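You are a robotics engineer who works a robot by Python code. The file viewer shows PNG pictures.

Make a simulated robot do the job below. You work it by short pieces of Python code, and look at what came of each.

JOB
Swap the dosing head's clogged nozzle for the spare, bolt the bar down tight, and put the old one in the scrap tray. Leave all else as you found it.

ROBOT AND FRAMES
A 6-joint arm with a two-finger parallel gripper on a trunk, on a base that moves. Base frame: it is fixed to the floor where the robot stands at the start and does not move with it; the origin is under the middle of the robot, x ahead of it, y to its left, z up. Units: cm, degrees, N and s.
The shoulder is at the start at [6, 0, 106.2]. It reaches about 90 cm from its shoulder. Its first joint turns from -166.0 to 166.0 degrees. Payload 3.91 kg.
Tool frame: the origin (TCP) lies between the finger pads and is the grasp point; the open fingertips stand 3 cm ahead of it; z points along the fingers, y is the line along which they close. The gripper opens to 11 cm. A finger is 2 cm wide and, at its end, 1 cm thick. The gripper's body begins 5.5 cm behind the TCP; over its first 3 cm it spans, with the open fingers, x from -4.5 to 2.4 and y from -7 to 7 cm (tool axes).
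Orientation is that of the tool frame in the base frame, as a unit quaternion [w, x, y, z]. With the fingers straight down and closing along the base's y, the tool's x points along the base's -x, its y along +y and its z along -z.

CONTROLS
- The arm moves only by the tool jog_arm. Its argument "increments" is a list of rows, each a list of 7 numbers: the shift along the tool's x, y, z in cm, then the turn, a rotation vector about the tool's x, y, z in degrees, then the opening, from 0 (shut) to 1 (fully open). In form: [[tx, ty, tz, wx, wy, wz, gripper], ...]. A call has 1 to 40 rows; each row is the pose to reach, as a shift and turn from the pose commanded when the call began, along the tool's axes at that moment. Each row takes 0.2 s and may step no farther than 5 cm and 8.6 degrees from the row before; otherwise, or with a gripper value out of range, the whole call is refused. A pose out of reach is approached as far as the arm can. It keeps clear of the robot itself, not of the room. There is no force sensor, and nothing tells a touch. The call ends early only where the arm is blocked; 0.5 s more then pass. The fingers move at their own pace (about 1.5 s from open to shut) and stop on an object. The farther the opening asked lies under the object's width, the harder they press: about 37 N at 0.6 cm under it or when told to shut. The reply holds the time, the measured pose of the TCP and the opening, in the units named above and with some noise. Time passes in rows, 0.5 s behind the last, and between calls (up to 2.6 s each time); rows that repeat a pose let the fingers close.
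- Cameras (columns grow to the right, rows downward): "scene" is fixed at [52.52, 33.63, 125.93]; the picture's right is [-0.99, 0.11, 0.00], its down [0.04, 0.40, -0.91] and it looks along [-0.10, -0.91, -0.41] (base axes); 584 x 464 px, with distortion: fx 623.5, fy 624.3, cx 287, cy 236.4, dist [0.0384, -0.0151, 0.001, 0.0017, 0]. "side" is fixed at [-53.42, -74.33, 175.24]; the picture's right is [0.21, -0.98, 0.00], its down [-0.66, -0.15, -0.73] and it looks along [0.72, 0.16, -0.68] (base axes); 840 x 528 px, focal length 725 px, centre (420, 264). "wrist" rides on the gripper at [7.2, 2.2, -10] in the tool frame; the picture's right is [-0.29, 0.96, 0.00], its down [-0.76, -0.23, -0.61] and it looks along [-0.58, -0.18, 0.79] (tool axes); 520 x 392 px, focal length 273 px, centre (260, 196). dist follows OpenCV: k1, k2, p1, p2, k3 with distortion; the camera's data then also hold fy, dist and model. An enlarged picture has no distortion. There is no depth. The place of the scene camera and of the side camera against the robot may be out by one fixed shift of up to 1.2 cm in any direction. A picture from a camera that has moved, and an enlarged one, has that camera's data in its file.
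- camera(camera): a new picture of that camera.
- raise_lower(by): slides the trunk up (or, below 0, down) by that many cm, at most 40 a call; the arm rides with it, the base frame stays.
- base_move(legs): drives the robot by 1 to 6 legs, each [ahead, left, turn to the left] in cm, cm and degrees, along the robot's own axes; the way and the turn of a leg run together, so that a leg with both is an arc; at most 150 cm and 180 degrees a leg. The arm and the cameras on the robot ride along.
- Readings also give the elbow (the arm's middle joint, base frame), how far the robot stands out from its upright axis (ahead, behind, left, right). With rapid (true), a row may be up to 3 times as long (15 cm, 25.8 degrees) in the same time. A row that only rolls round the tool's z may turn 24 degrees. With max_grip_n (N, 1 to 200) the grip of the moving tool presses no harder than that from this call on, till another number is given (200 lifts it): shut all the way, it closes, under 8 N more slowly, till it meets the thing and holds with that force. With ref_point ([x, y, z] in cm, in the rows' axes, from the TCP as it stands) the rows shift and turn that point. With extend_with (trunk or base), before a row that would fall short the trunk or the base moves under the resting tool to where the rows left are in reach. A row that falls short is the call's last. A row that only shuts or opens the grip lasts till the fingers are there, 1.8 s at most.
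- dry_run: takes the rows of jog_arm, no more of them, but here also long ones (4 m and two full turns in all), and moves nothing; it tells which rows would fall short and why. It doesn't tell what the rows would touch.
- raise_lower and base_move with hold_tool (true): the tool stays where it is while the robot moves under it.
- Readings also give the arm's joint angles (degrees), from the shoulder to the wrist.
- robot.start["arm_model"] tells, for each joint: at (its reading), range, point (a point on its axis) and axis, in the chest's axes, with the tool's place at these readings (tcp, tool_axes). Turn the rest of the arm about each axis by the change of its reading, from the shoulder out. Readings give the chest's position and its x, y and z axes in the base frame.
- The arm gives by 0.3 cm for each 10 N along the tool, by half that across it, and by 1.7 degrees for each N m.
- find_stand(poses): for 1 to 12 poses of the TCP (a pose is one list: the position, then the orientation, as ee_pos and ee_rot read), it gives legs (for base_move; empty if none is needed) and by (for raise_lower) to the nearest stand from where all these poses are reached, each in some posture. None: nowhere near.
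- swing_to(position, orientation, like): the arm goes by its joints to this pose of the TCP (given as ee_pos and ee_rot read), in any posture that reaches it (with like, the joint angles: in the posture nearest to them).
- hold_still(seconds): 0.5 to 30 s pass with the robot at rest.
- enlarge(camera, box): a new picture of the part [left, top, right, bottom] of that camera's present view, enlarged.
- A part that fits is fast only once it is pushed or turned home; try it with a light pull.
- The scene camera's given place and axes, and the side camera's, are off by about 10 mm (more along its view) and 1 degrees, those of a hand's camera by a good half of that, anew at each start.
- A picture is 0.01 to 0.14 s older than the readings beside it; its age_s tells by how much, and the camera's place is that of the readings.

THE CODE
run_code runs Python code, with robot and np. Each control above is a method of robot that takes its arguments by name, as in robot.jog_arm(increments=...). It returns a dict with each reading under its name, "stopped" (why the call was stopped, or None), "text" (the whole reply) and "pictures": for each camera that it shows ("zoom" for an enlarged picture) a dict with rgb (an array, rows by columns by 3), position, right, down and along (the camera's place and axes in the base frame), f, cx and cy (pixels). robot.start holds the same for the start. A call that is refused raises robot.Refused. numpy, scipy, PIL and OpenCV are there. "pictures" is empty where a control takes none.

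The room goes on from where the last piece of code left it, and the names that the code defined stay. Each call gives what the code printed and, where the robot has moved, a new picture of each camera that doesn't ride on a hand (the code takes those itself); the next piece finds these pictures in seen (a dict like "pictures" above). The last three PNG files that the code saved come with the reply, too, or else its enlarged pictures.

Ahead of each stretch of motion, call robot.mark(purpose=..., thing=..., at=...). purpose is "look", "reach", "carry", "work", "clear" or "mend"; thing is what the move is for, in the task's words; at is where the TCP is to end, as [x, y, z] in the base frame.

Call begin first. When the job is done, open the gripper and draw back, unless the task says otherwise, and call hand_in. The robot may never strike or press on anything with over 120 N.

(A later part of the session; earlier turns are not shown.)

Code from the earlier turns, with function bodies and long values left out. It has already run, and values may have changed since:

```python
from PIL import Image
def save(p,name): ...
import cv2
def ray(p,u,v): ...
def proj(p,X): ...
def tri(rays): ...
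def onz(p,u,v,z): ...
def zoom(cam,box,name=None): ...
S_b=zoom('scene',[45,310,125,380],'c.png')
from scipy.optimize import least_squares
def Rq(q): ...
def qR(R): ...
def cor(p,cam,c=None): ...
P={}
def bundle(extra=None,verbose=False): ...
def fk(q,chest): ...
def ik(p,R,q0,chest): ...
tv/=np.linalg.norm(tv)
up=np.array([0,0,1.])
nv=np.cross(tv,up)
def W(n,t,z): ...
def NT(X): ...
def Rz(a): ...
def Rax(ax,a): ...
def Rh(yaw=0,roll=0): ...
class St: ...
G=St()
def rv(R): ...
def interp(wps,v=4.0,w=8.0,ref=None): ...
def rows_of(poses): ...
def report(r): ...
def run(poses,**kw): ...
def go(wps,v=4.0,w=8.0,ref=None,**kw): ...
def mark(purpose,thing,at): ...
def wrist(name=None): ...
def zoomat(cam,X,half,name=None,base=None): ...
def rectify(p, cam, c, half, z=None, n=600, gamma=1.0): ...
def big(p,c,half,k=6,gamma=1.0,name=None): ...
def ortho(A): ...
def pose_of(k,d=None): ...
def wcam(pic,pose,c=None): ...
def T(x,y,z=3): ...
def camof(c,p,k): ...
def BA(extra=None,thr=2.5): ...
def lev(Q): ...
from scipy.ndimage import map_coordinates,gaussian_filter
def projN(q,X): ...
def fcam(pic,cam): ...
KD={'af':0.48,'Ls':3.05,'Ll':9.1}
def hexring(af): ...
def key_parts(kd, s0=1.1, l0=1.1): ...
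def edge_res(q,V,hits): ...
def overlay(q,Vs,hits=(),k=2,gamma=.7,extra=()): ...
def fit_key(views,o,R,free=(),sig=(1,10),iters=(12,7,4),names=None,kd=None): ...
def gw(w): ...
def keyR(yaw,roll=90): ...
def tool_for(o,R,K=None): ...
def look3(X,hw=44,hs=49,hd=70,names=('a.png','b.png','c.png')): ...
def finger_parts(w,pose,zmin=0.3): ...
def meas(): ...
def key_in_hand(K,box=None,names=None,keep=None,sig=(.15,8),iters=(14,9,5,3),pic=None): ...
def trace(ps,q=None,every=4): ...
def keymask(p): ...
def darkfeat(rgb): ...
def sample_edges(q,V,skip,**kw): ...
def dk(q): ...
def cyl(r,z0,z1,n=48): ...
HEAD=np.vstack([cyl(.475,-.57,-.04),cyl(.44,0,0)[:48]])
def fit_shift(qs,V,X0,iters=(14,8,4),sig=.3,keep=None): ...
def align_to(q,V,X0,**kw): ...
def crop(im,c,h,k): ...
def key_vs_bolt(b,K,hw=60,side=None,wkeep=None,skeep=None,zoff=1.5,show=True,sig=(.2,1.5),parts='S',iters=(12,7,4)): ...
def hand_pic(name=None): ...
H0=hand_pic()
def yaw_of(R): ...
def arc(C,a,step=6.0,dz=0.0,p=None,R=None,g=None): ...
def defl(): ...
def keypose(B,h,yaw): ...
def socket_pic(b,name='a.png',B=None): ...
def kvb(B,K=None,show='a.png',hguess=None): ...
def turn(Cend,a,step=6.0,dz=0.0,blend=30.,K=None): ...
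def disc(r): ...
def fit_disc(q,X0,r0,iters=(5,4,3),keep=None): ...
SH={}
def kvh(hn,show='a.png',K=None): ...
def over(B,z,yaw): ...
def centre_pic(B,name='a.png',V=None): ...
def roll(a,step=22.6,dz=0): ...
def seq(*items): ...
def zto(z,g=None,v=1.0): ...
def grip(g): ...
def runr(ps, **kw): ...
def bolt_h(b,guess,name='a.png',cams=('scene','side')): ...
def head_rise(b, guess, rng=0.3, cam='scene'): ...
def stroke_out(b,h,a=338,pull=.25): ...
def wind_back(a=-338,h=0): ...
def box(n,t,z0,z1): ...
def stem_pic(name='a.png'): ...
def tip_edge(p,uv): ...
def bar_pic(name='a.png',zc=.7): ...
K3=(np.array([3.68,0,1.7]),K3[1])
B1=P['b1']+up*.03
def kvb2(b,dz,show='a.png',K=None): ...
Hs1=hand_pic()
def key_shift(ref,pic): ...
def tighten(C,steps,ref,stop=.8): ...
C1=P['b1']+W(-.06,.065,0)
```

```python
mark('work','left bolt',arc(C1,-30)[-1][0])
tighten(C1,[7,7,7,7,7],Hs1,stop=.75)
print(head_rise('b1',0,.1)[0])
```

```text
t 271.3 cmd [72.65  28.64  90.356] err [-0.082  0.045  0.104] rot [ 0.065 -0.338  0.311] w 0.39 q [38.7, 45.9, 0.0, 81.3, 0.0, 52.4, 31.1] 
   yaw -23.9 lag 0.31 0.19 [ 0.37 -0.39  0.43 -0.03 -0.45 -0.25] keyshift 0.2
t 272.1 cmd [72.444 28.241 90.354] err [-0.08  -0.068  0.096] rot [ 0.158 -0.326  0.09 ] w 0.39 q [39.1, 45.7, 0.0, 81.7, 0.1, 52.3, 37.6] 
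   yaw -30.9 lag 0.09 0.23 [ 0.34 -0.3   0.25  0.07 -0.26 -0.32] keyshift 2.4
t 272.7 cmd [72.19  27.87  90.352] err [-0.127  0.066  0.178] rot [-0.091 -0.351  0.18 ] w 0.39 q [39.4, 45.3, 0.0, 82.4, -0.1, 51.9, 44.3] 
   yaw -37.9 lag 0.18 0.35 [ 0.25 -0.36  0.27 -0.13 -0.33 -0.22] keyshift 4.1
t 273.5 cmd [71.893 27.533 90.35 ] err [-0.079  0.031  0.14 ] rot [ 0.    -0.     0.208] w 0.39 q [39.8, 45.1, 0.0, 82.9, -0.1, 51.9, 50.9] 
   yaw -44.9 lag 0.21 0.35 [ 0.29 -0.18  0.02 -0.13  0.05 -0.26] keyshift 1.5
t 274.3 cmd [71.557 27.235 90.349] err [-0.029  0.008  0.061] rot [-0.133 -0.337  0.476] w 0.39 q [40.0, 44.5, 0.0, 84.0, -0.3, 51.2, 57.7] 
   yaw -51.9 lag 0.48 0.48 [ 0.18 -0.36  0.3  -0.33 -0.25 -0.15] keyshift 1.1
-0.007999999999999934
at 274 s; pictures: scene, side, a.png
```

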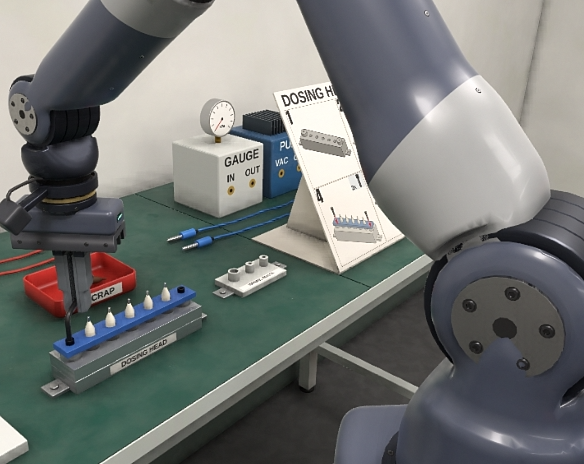

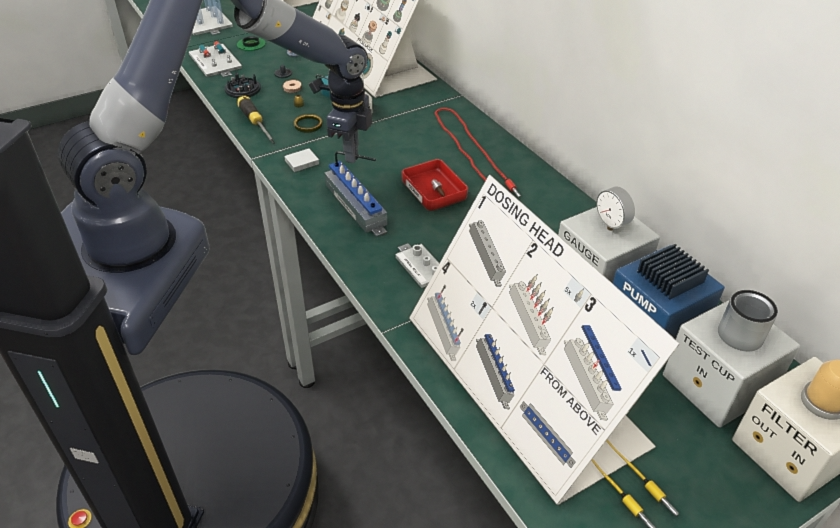

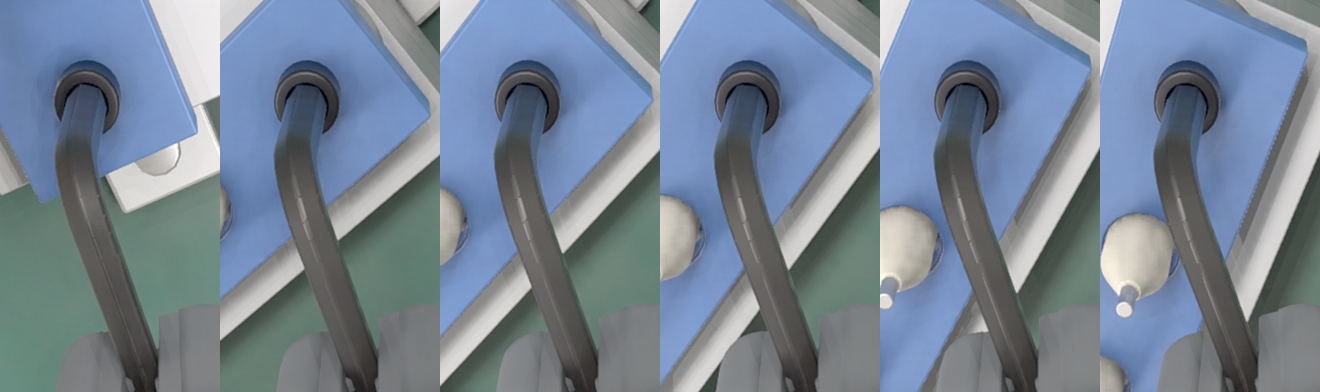

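```python
Sa=zoomat('scene',P['b1']+up*1,49)
r=go([(G.p+up*1.4,None,0,.5)]);print(*defl())
def socket_scene(b,dz=0):
    q=fcam(zoomat('scene',P[b]+up*1,49),'scene');q['position']=q['position']-SH[b,'scene']
    return rectify(q,None,P[b]+up*(dz-.04),0.6,n=480,gamma=.45),q
im,q=socket_scene('b1')
q0=fcam(S_b,'scene');q0['position']=q0['position']-SH['b1','scene']
Image.fromarray(np.hstack([rectify(q0,None,P['b1']-up*.04,.6,n=480,gamma=.45),im])).save('a.png')
def front(q,b):
    u=q['position']-P[b];u[2]=0;u/=np.linalg.norm(u);s=np.cross(up,u)
    ss=np.linspace(-.7,.7,420);zs=np.linspace(.6,-1.2,540)
    X=P[b]+ss[None,:,None]*s+zs[:,None,None]*up;uv=projN(q,X.reshape(-1,3)).reshape(540,420,2).astype('f4')
    return (255*(cv2.remap(q['rgb'],uv[...,0],uv[...,1],cv2.INTER_CUBIC)/255.)**.55).astype('u1')
Image.fromarray(np.hstack([front(q0,'b1'),front(q,'b1')])).save('b.png')
hand_pic('c.png')
```

```text
t 275.4 cmd [71.557 27.235 91.749] err [-0.28   0.252 -0.809] rot [-0.096  0.349  0.314] w 0.39 q [39.9, 43.8, 0.0, 84.1, -0.1, 52.3, 57.7] 
[ 0.08  0.43  0.75 -0.13 -0.99 -0.15] [-0.122  0.18   0.151]
at 275 s; pictures: scene, side, a.png, b.png, c.png
```

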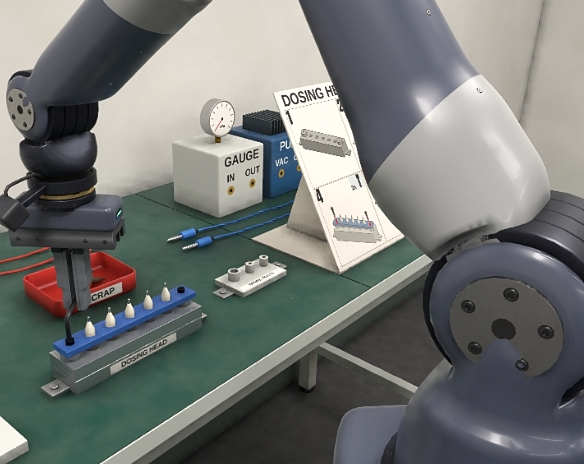

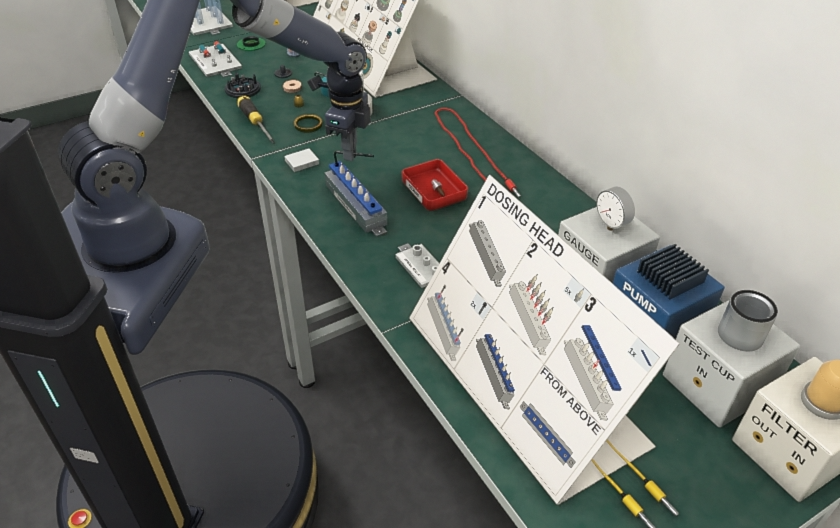

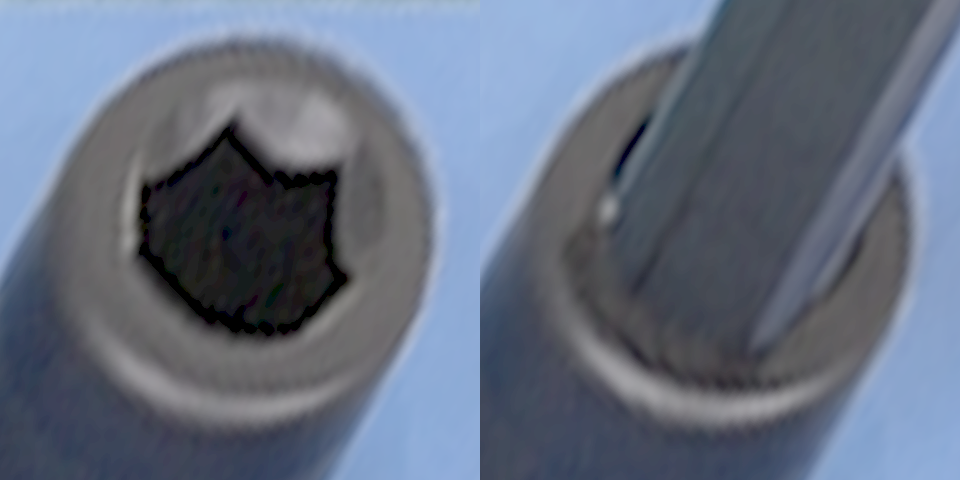

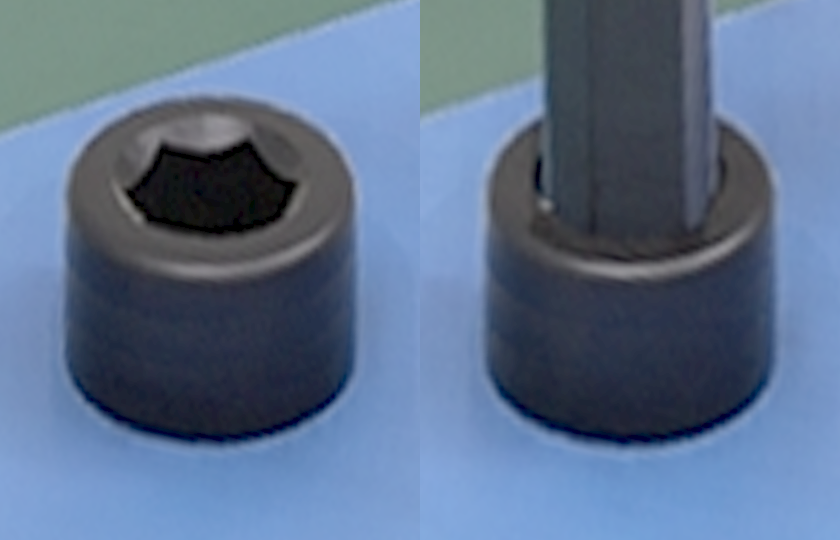

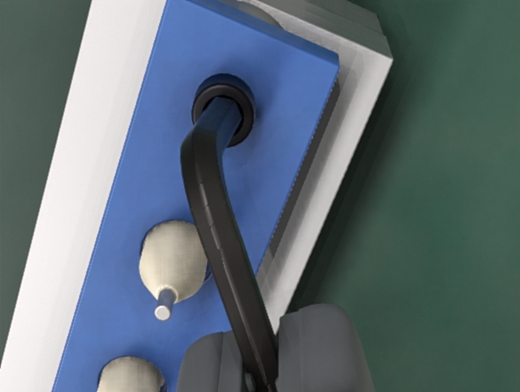

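```python
mark('mend','hex key',G.p-up*.75)
r=go([(G.p-up*.75,None,0,.4)]);print(*defl())
def key_pose(b,K,names=('a.png','b.png','c.png'),sig=(.3,6),iters=(16,10,6,3),wr=True):
    m=meas();B=P[b];o0=m[0]+m[1]@K[0];R_=m[1]@K[1];vs=[]
    for cam,h in(('scene',60),('side',60)):
        q=dk(fcam(zoomat(cam,B+up*2.5+R_[:,1]*2,h),cam));q['position']=q['position']-SH[b,cam]
        hulls=[cv2.convexHull(projN(q,V).astype('f4')) for V in [HEAD+B,m[0]+np.array([[x,y,z] for x in(-1.15,1.15) for y in(-1.9,1.9) for z in(-6,3.15)])@m[1].T]]
        vs.append((q,'SL',(lambda hs:lambda c,X:all(cv2.pointPolygonTest(h_,(float(c[0]),float(c[1])),True)<-5 for h_ in hs))(hulls)))
    o,R,_=fit_key(vs,o0,R_,sig=sig,iters=iters,names=names[:2])
    print('tip-bolt',NT(o+R[:,0]*KD['Ls']-B),'S',NT(R[:,0]),'yaw',round(np.degrees(np.arctan2(R[:,1]@tv,R[:,1]@nv)),1),'in hand',m[1].T@(o-m[0]),NT(rv(R@(m[1]@K3[1]).T)))
    if names[2]: hand_pic(names[2])
    return o,R
o,R=key_pose('b1',(K3[0]+[0,0,.5],K3[1]))
```

```text
t 275.9 cmd [71.557 27.235 90.999] err [-0.279  0.209 -0.059] rot [0.253 0.446 0.314] w 0.39 q [40.1, 44.1, 0.0, 83.7, 0.5, 52.6, 57.2] 
[ 0.28 -0.06  0.15  0.47  0.3  -0.65] [0.333 0.425 0.085]
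med res 0.21415637847115643 50 {'af': 0.47, 'Ls': 3.3, 'Ll': 9.15}
tip-bolt [ 0.107 -0.089 -0.927] S [ 0.113 -0.094 -0.989] yaw -53.3 in hand [3.569 0.054 2.996] [-5.571 -7.039 -1.58 ]
at 276 s; pictures: scene, side, a.png, b.png, c.png
```

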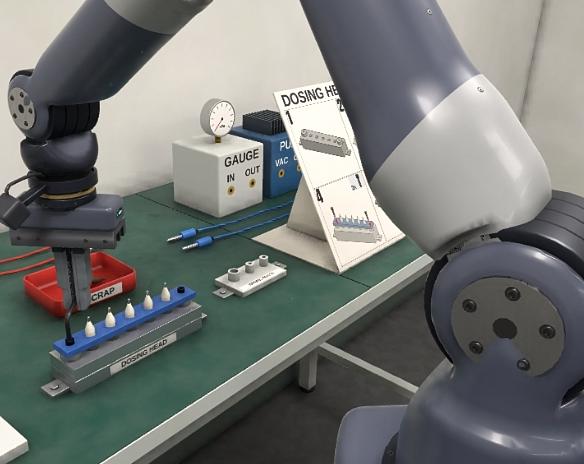

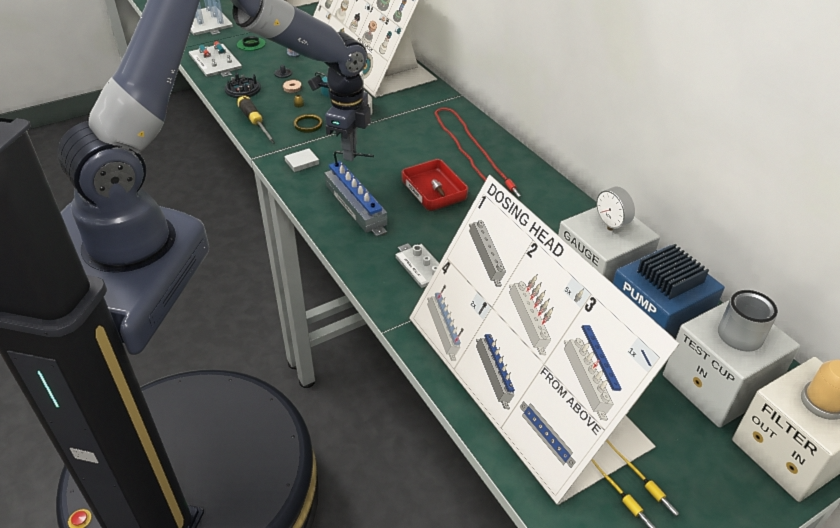

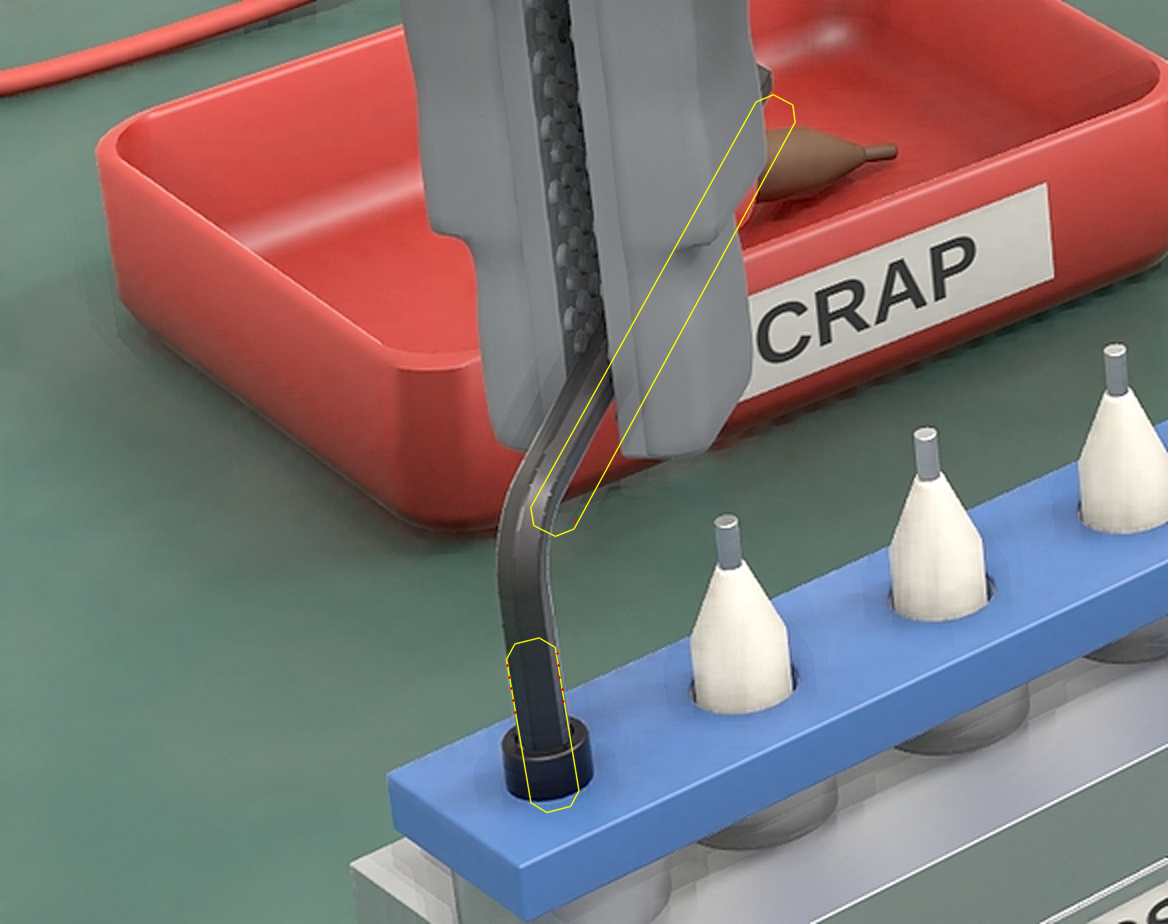

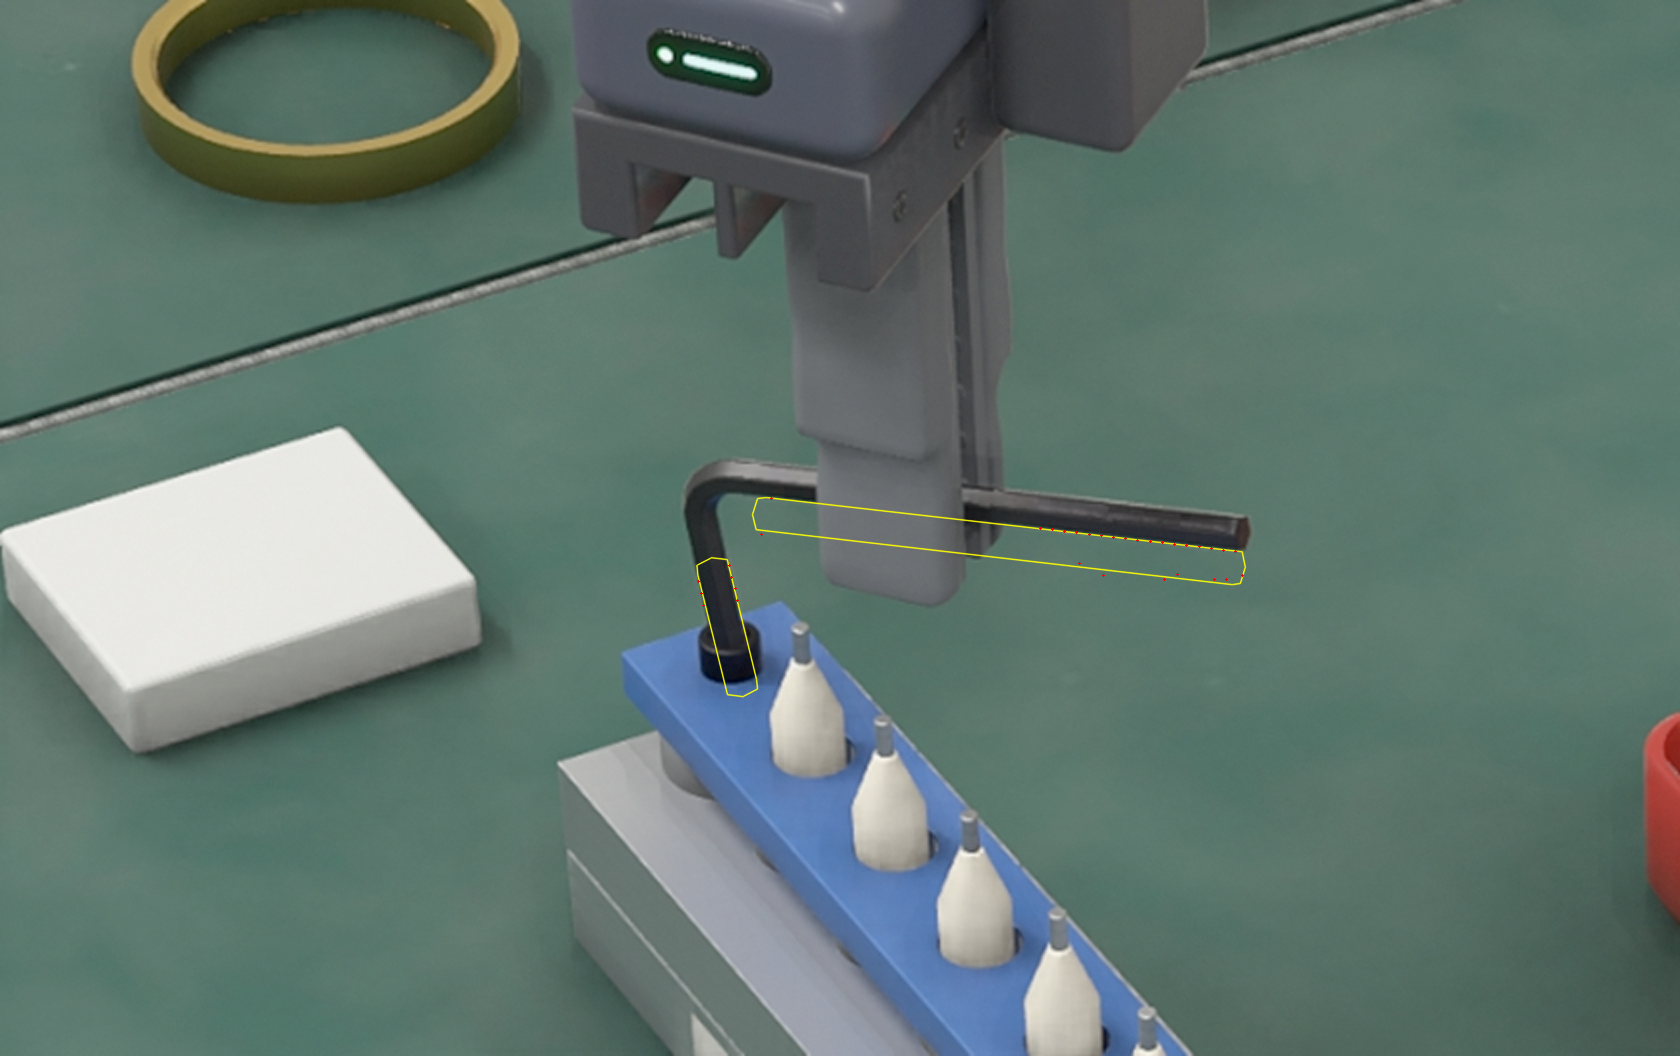

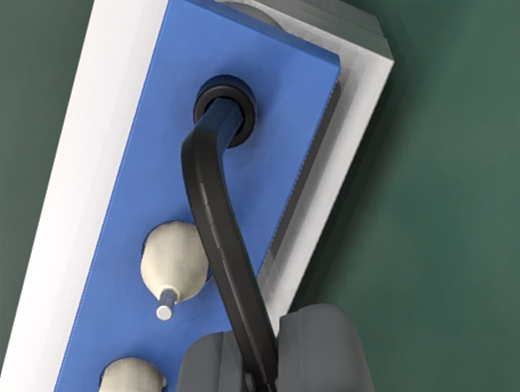

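```python
zs=[zoom('wrist',[222,68,266,101]) for i in range(3)]
z=np.mean([p['rgb'].astype(float) for p in zs],0)
print(zs[0]['f'])
def enh(a,g=.45,top=130): return (255*np.clip(a/top,0,1)**g).astype('u1')
a=cv2.resize(enh(z,.6),None,fx=2,fy=2,interpolation=cv2.INTER_CUBIC);Image.fromarray(a).save('a.png')
Image.fromarray(np.hstack([cv2.resize(enh(p['rgb'][45:165,147:267].astype(float),.6),None,fx=5,fy=5,interpolation=cv2.INTER_CUBIC) for p in(Hs1,H0)])).save('b.png')
s=zoomat('scene',P['b1'],20);Image.fromarray(enh(s['rgb'].astype(float),.6)).save('c.png')
```

```text
3223.6
at 276 s; pictures: a.png, b.png, c.png
```

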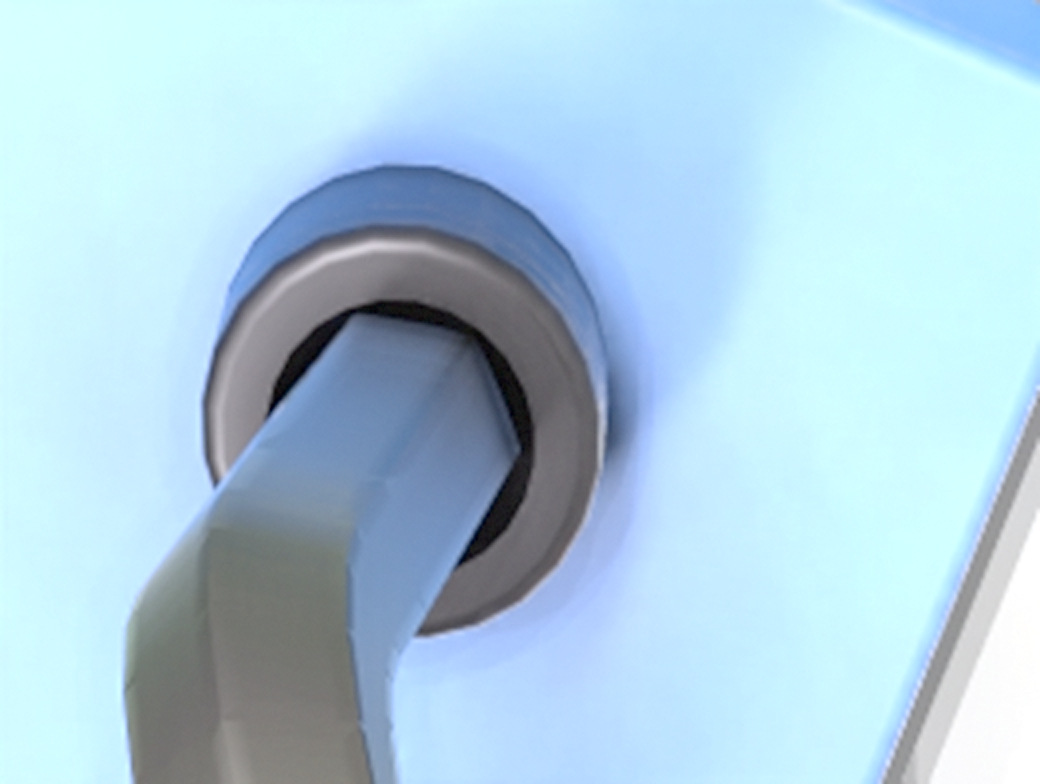

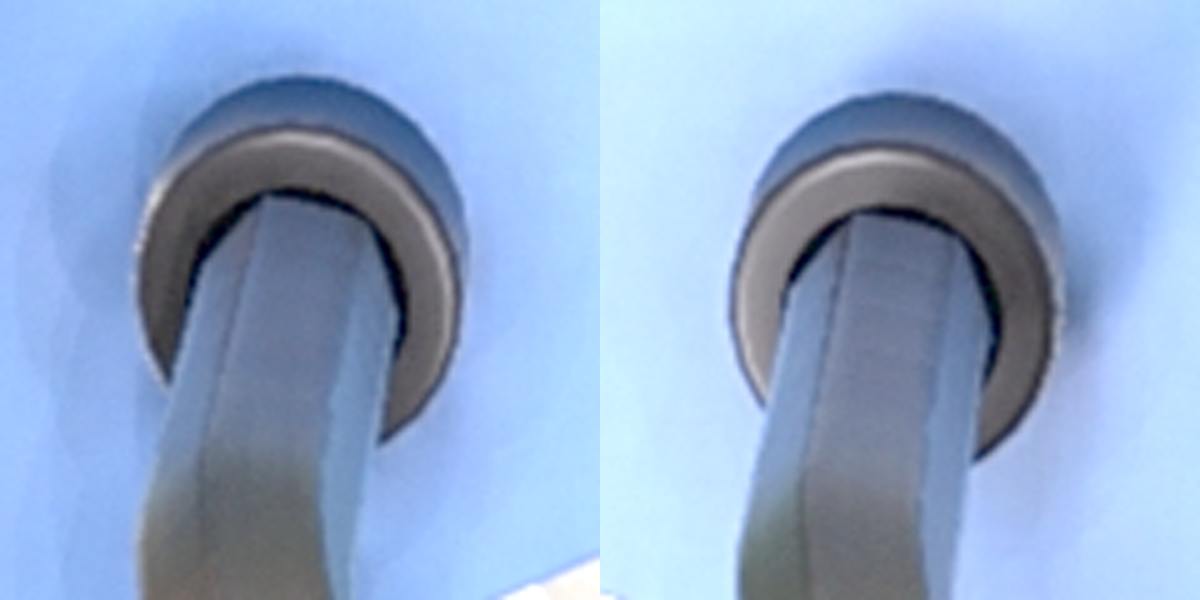

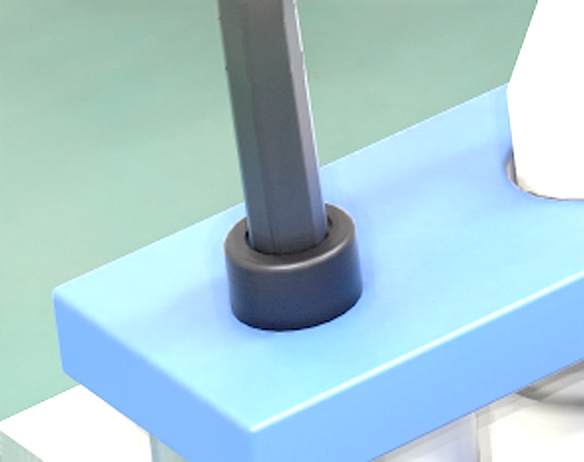

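```python
m=meas();Rg=Rax(Rz(-52)@tv,-9.5)@keyR(-52);og=P['b1']-up*.29+Rg[:,0]*.03-Rg[:,0]*3.3
o,R=key_pose('b1',(m[1].T@(og-m[0]),m[1].T@Rg),sig=(.1,2),iters=(9,6,3),names=('a.png','b.png',None))
z=hand_pic();qz=wcam(z,m);Image.fromarray(overlay(qz,[o+V@R.T for V in key_parts(KD).values()]+[HEAD+P['b1']])).save('c.png')
```

```text
med res 0.5216479057074159 55 {'af': 0.47, 'Ls': 3.3, 'Ll': 9.15}
tip-bolt [ 0.012 -0.01  -0.364] S [ 0.102 -0.077 -0.992] yaw -45.2 in hand [3.627 0.022 2.425] [-4.986 -6.054  6.484]
at 276 s; pictures: a.png, b.png, c.png
```

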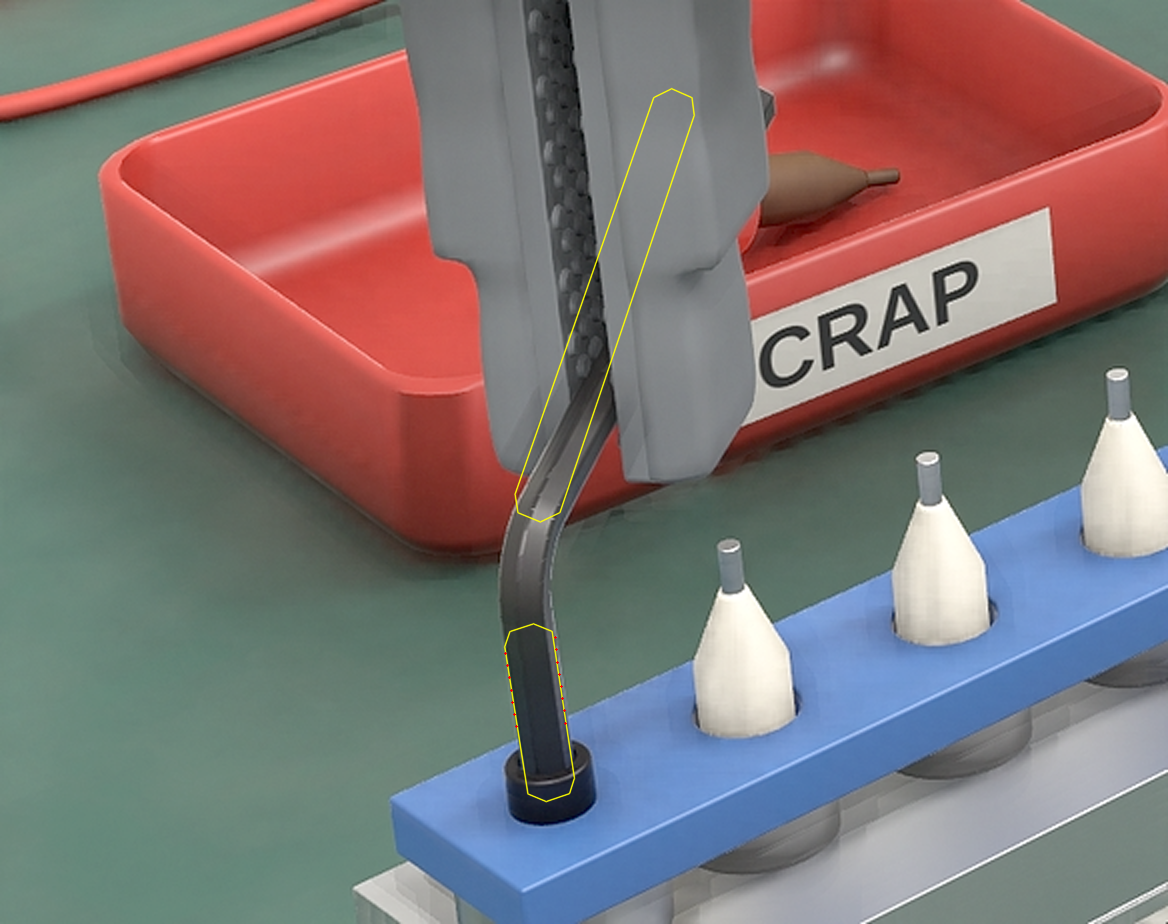

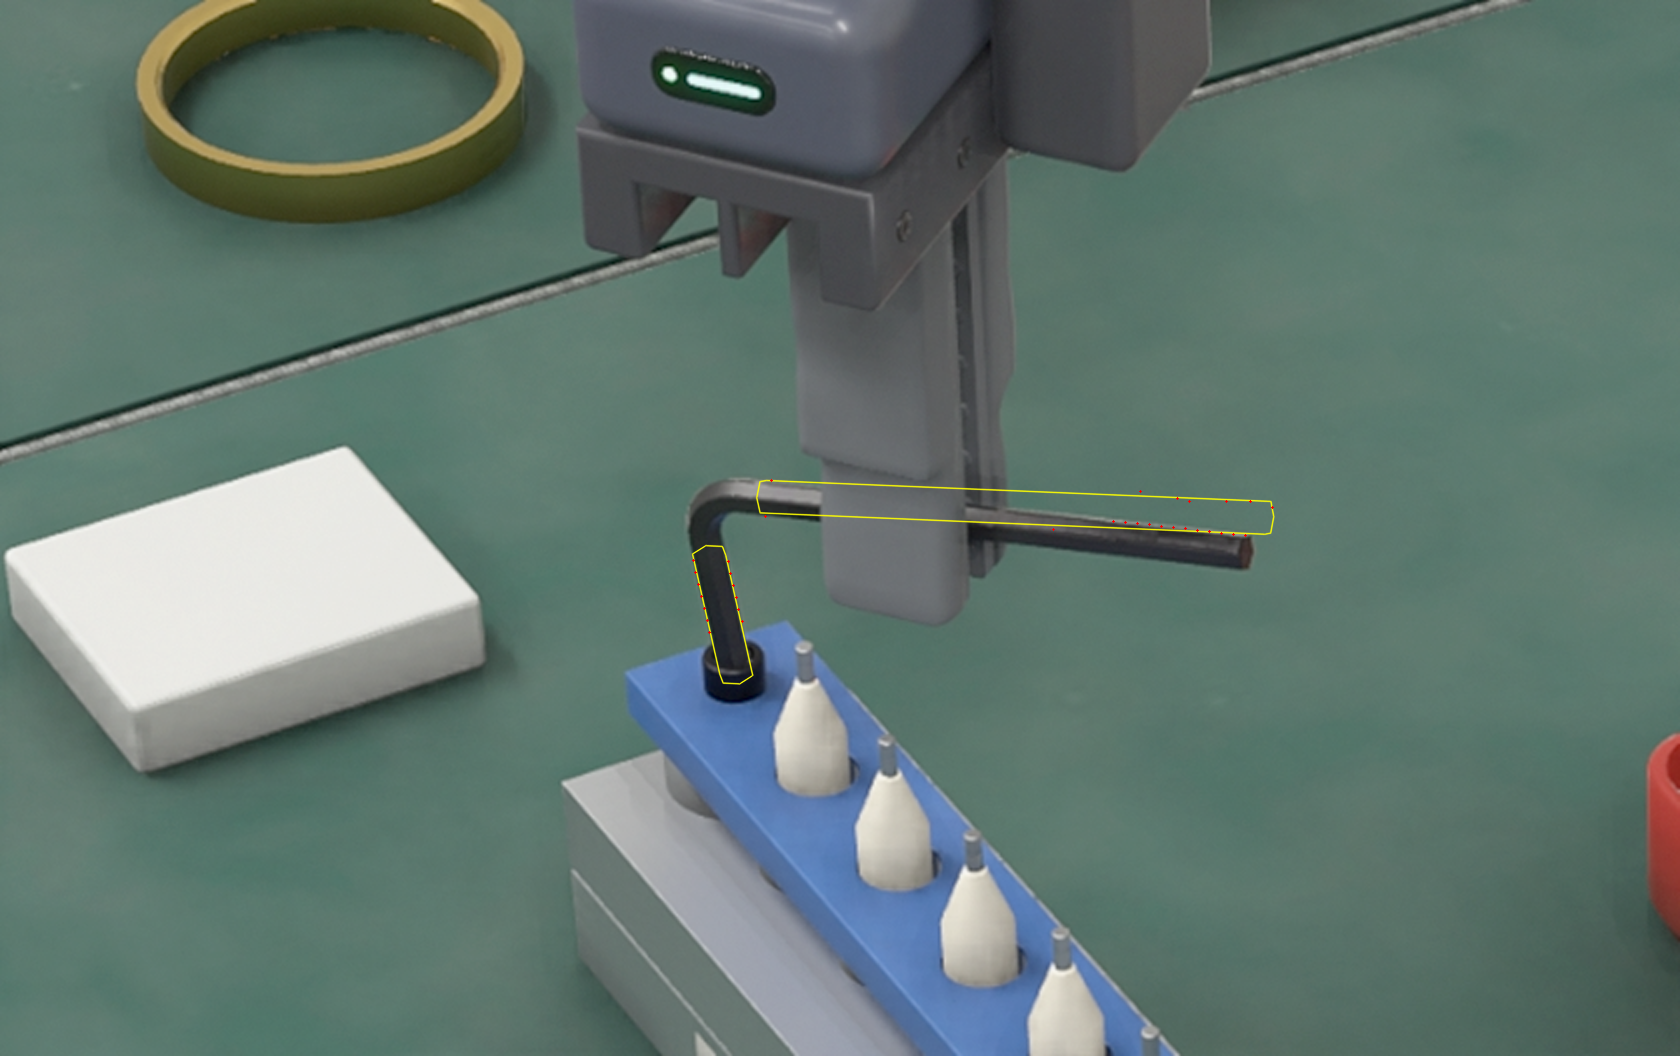

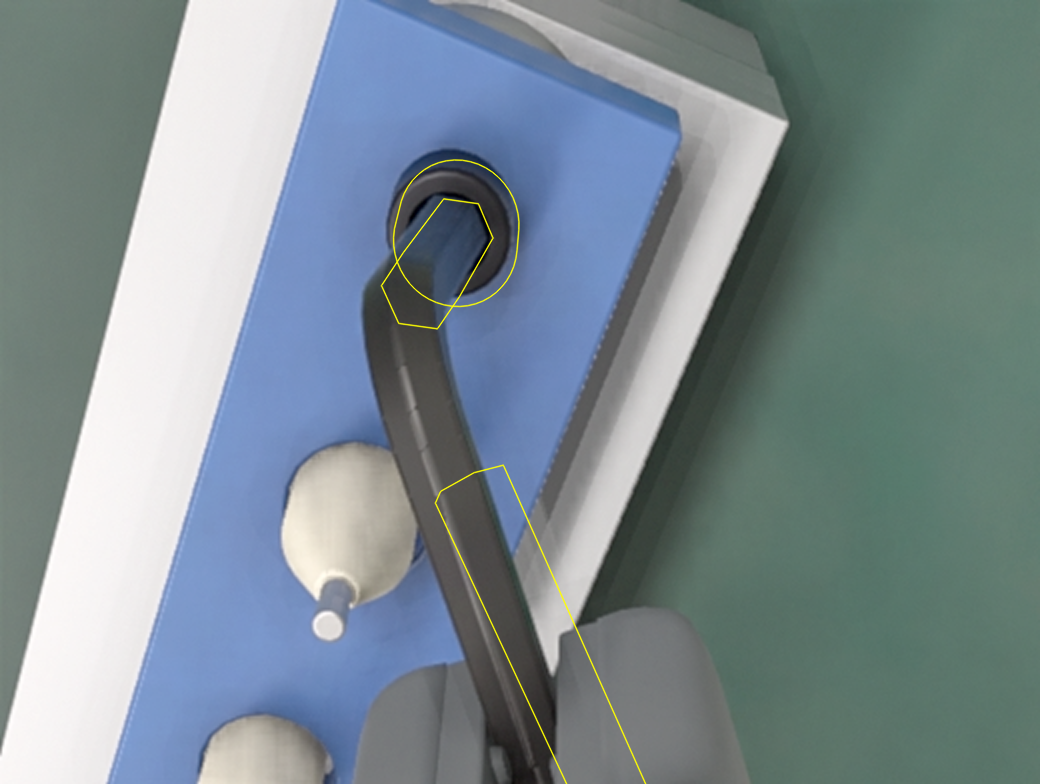

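```python
Rg=Rax(Rz(-52)@nv,1.0)@Rax(Rz(-52)@tv,-7.2)@keyR(-52);print(NT(Rg[:,0]))
og=P['b1']-up*.33+W(.012,-.01,0)-Rg[:,0]*3.3
qd=fcam(zoomat('side',P['b1']+up*2.5+Rg[:,1]*2,60),'side');qd['position']=qd['position']-SH['b1','side']
Image.fromarray(overlay(qd,[og+V@Rg.T for V in key_parts(KD).values()])[400:750,600:1350]).save('a.png')
qz=dk(wcam(z,m));qz,dd=align_to(qz,HEAD,P['b1'],keep=lambda c,X:c[1]<112 or c[0]>243,iters=(8,5,3));mm=(m[0]-dd,m[1]);print(NT(dd))
Image.fromarray(overlay(qz,[og+V@Rg.T for V in key_parts(KD).values()]+[HEAD+P['b1']])).save('b.png')
Kp=(mm[1].T@(og-mm[0]),mm[1].T@Rg);print(Kp)
```

```text
[ 0.091 -0.088 -0.992]
[-0.063  0.046 -0.017]
(array([3.708, 0.052, 2.408]), array([[-0.134, -0.991,  0.007],
       [ 0.02 , -0.01 , -1.   ],
       [ 0.991, -0.133,  0.021]]))
at 276 s; pictures: a.png, b.png
```

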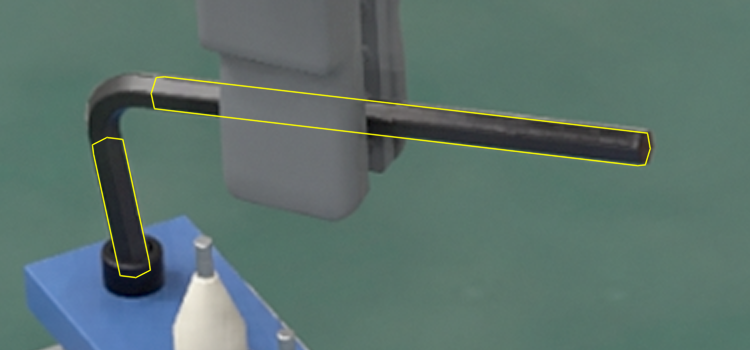

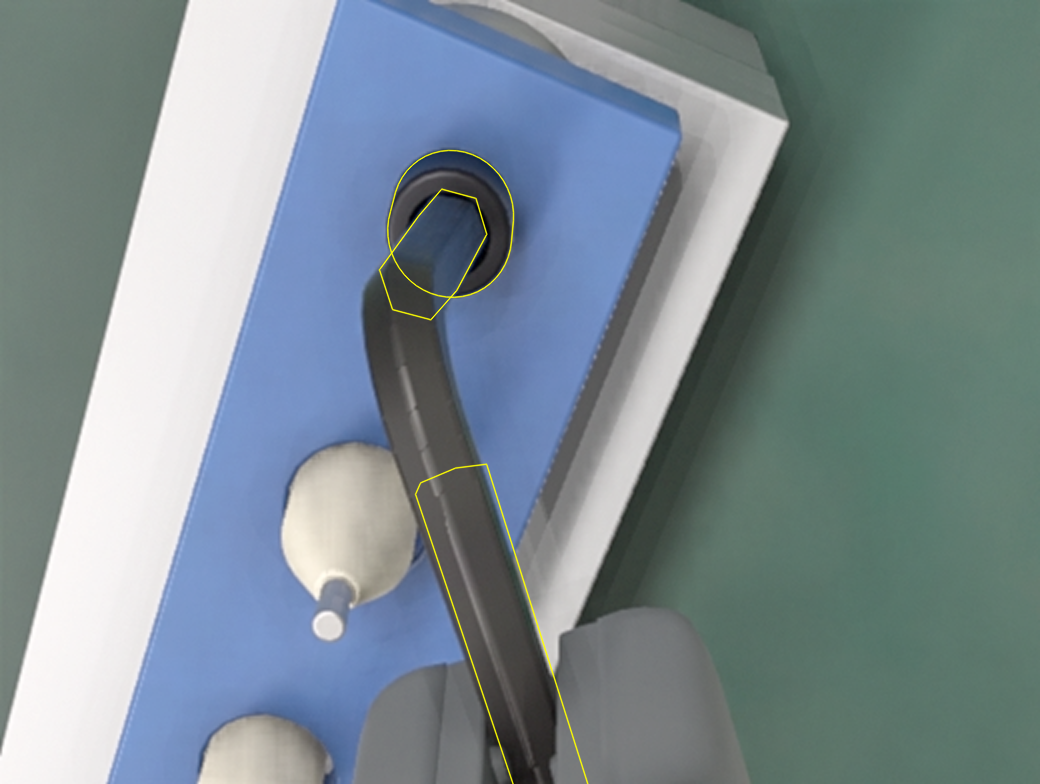

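```python
Kp=(np.array([3.71,0,2.41]),Rax([0,1,0],-7.7)@K3[1]);print(Kp[1])
K3old=K3;K3=Kp
tg=keypose(C1,-.28,-48.3)
mark('mend','hex key',tg[0]+up*.4)
r=go([(*tg,0)],w=2.5,ref=K3[0]+K3[1][:,0]*3.1);print(*defl())
a=hand_pic()
r=go([(G.p+up*.45,None,0,.2)]);print(*defl())
d=kvb2('b1',0)
```

```text
[[-0.134 -0.991  0.   ]
 [ 0.     0.    -1.   ]
 [ 0.991 -0.134  0.   ]]
t 277.1 cmd [71.946 27.144 90.547] err [ 0.028 -0.016  0.083] rot [-0.131  0.267 -0.11 ] w 0.39 q [42.8, 47.2, 0.0, 78.9, 6.9, 59.2, 47.7] 
[ 0.28 -0.   -0.15 -0.18  0.45  0.07] [-0.135  0.289 -0.201]
t 278.0 cmd [71.946 27.144 90.997] err [-0.106 -0.039  0.173] rot [-0.019  0.15  -0.121] w 0.39 q [42.9, 46.6, 0.0, 78.8, 6.9, 59.8, 47.8] 
[ 0.38 -0.14 -0.15 -0.14  0.49  0.09] [-0.096  0.197 -0.341]
tip-bolt [-0.015  0.014  0.17 ] [34, 16]
at 278 s; pictures: scene, side, a.png
```

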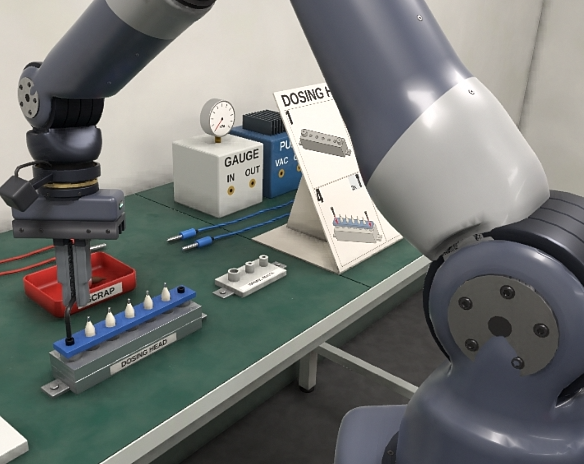

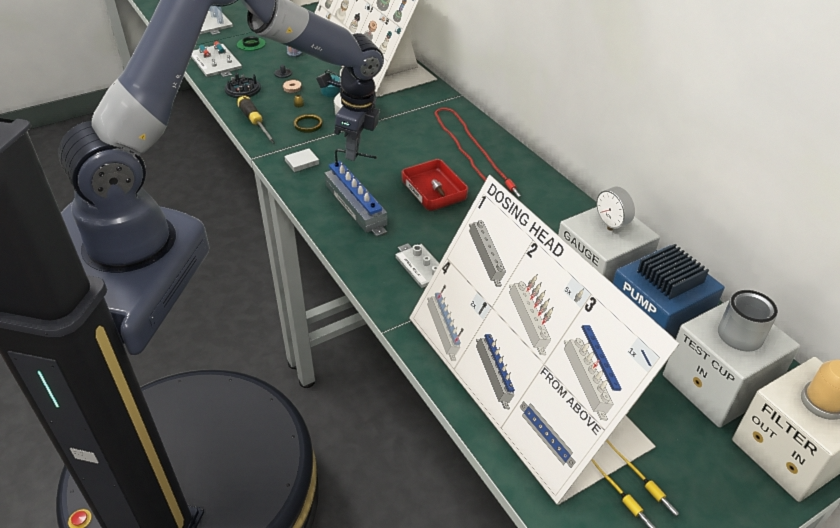

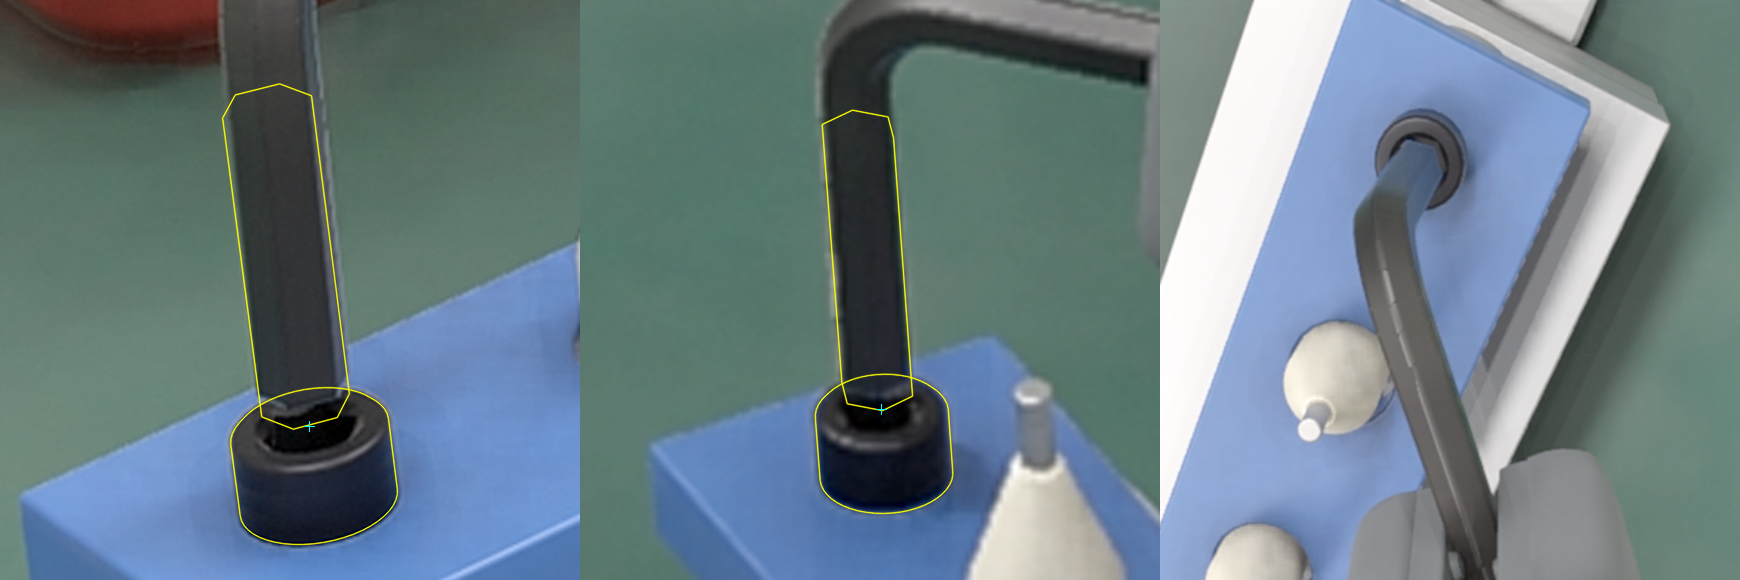

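```python
K3=(K3[0]-K3[1][:,0]*.03,K3[1])
B2=P['b2']+up*.03
mark('carry','hex key',keypose(B2,.3,53.3)[0])
r=go([(*keypose(C1+nv*.3,1.6,-45),0,.8),(*keypose(C1+W(1.3,-1.5,0),2.7,-35),0,1.5)])
sk=socket_pic('b1','a.png')
r=go([(*keypose(B2+W(1.0,2,0),2.7,48),0,3.6),(*keypose(B2+W(0,-.03,0),1.5,53.3),0,1.5),(*keypose(B2+W(0,-.03,0),.25,53.3),0,.6)])
d=kvb2('b2',.03,'b.png')
```

```text
t 279.2 cmd [73.862 26.337 93.497] err [-0.079 -0.089  0.093] rot [0.059 0.096 0.228] w 0.39 q [43.4, 47.1, 0.0, 72.5, 5.1, 66.7, 35.2] 
t 282.7 cmd [71.663 16.913 91.074] err [-0.055 -0.072  0.056] rot [-0.223  0.086 -0.148] w 0.39 q [49.7, 46.1, 0.0, 80.0, -7.7, 58.4, -52.5] 
tip-bolt [-0.06  -0.018  0.25 ] [31, 17]
at 283 s; pictures: scene, side, a.png, b.png
```

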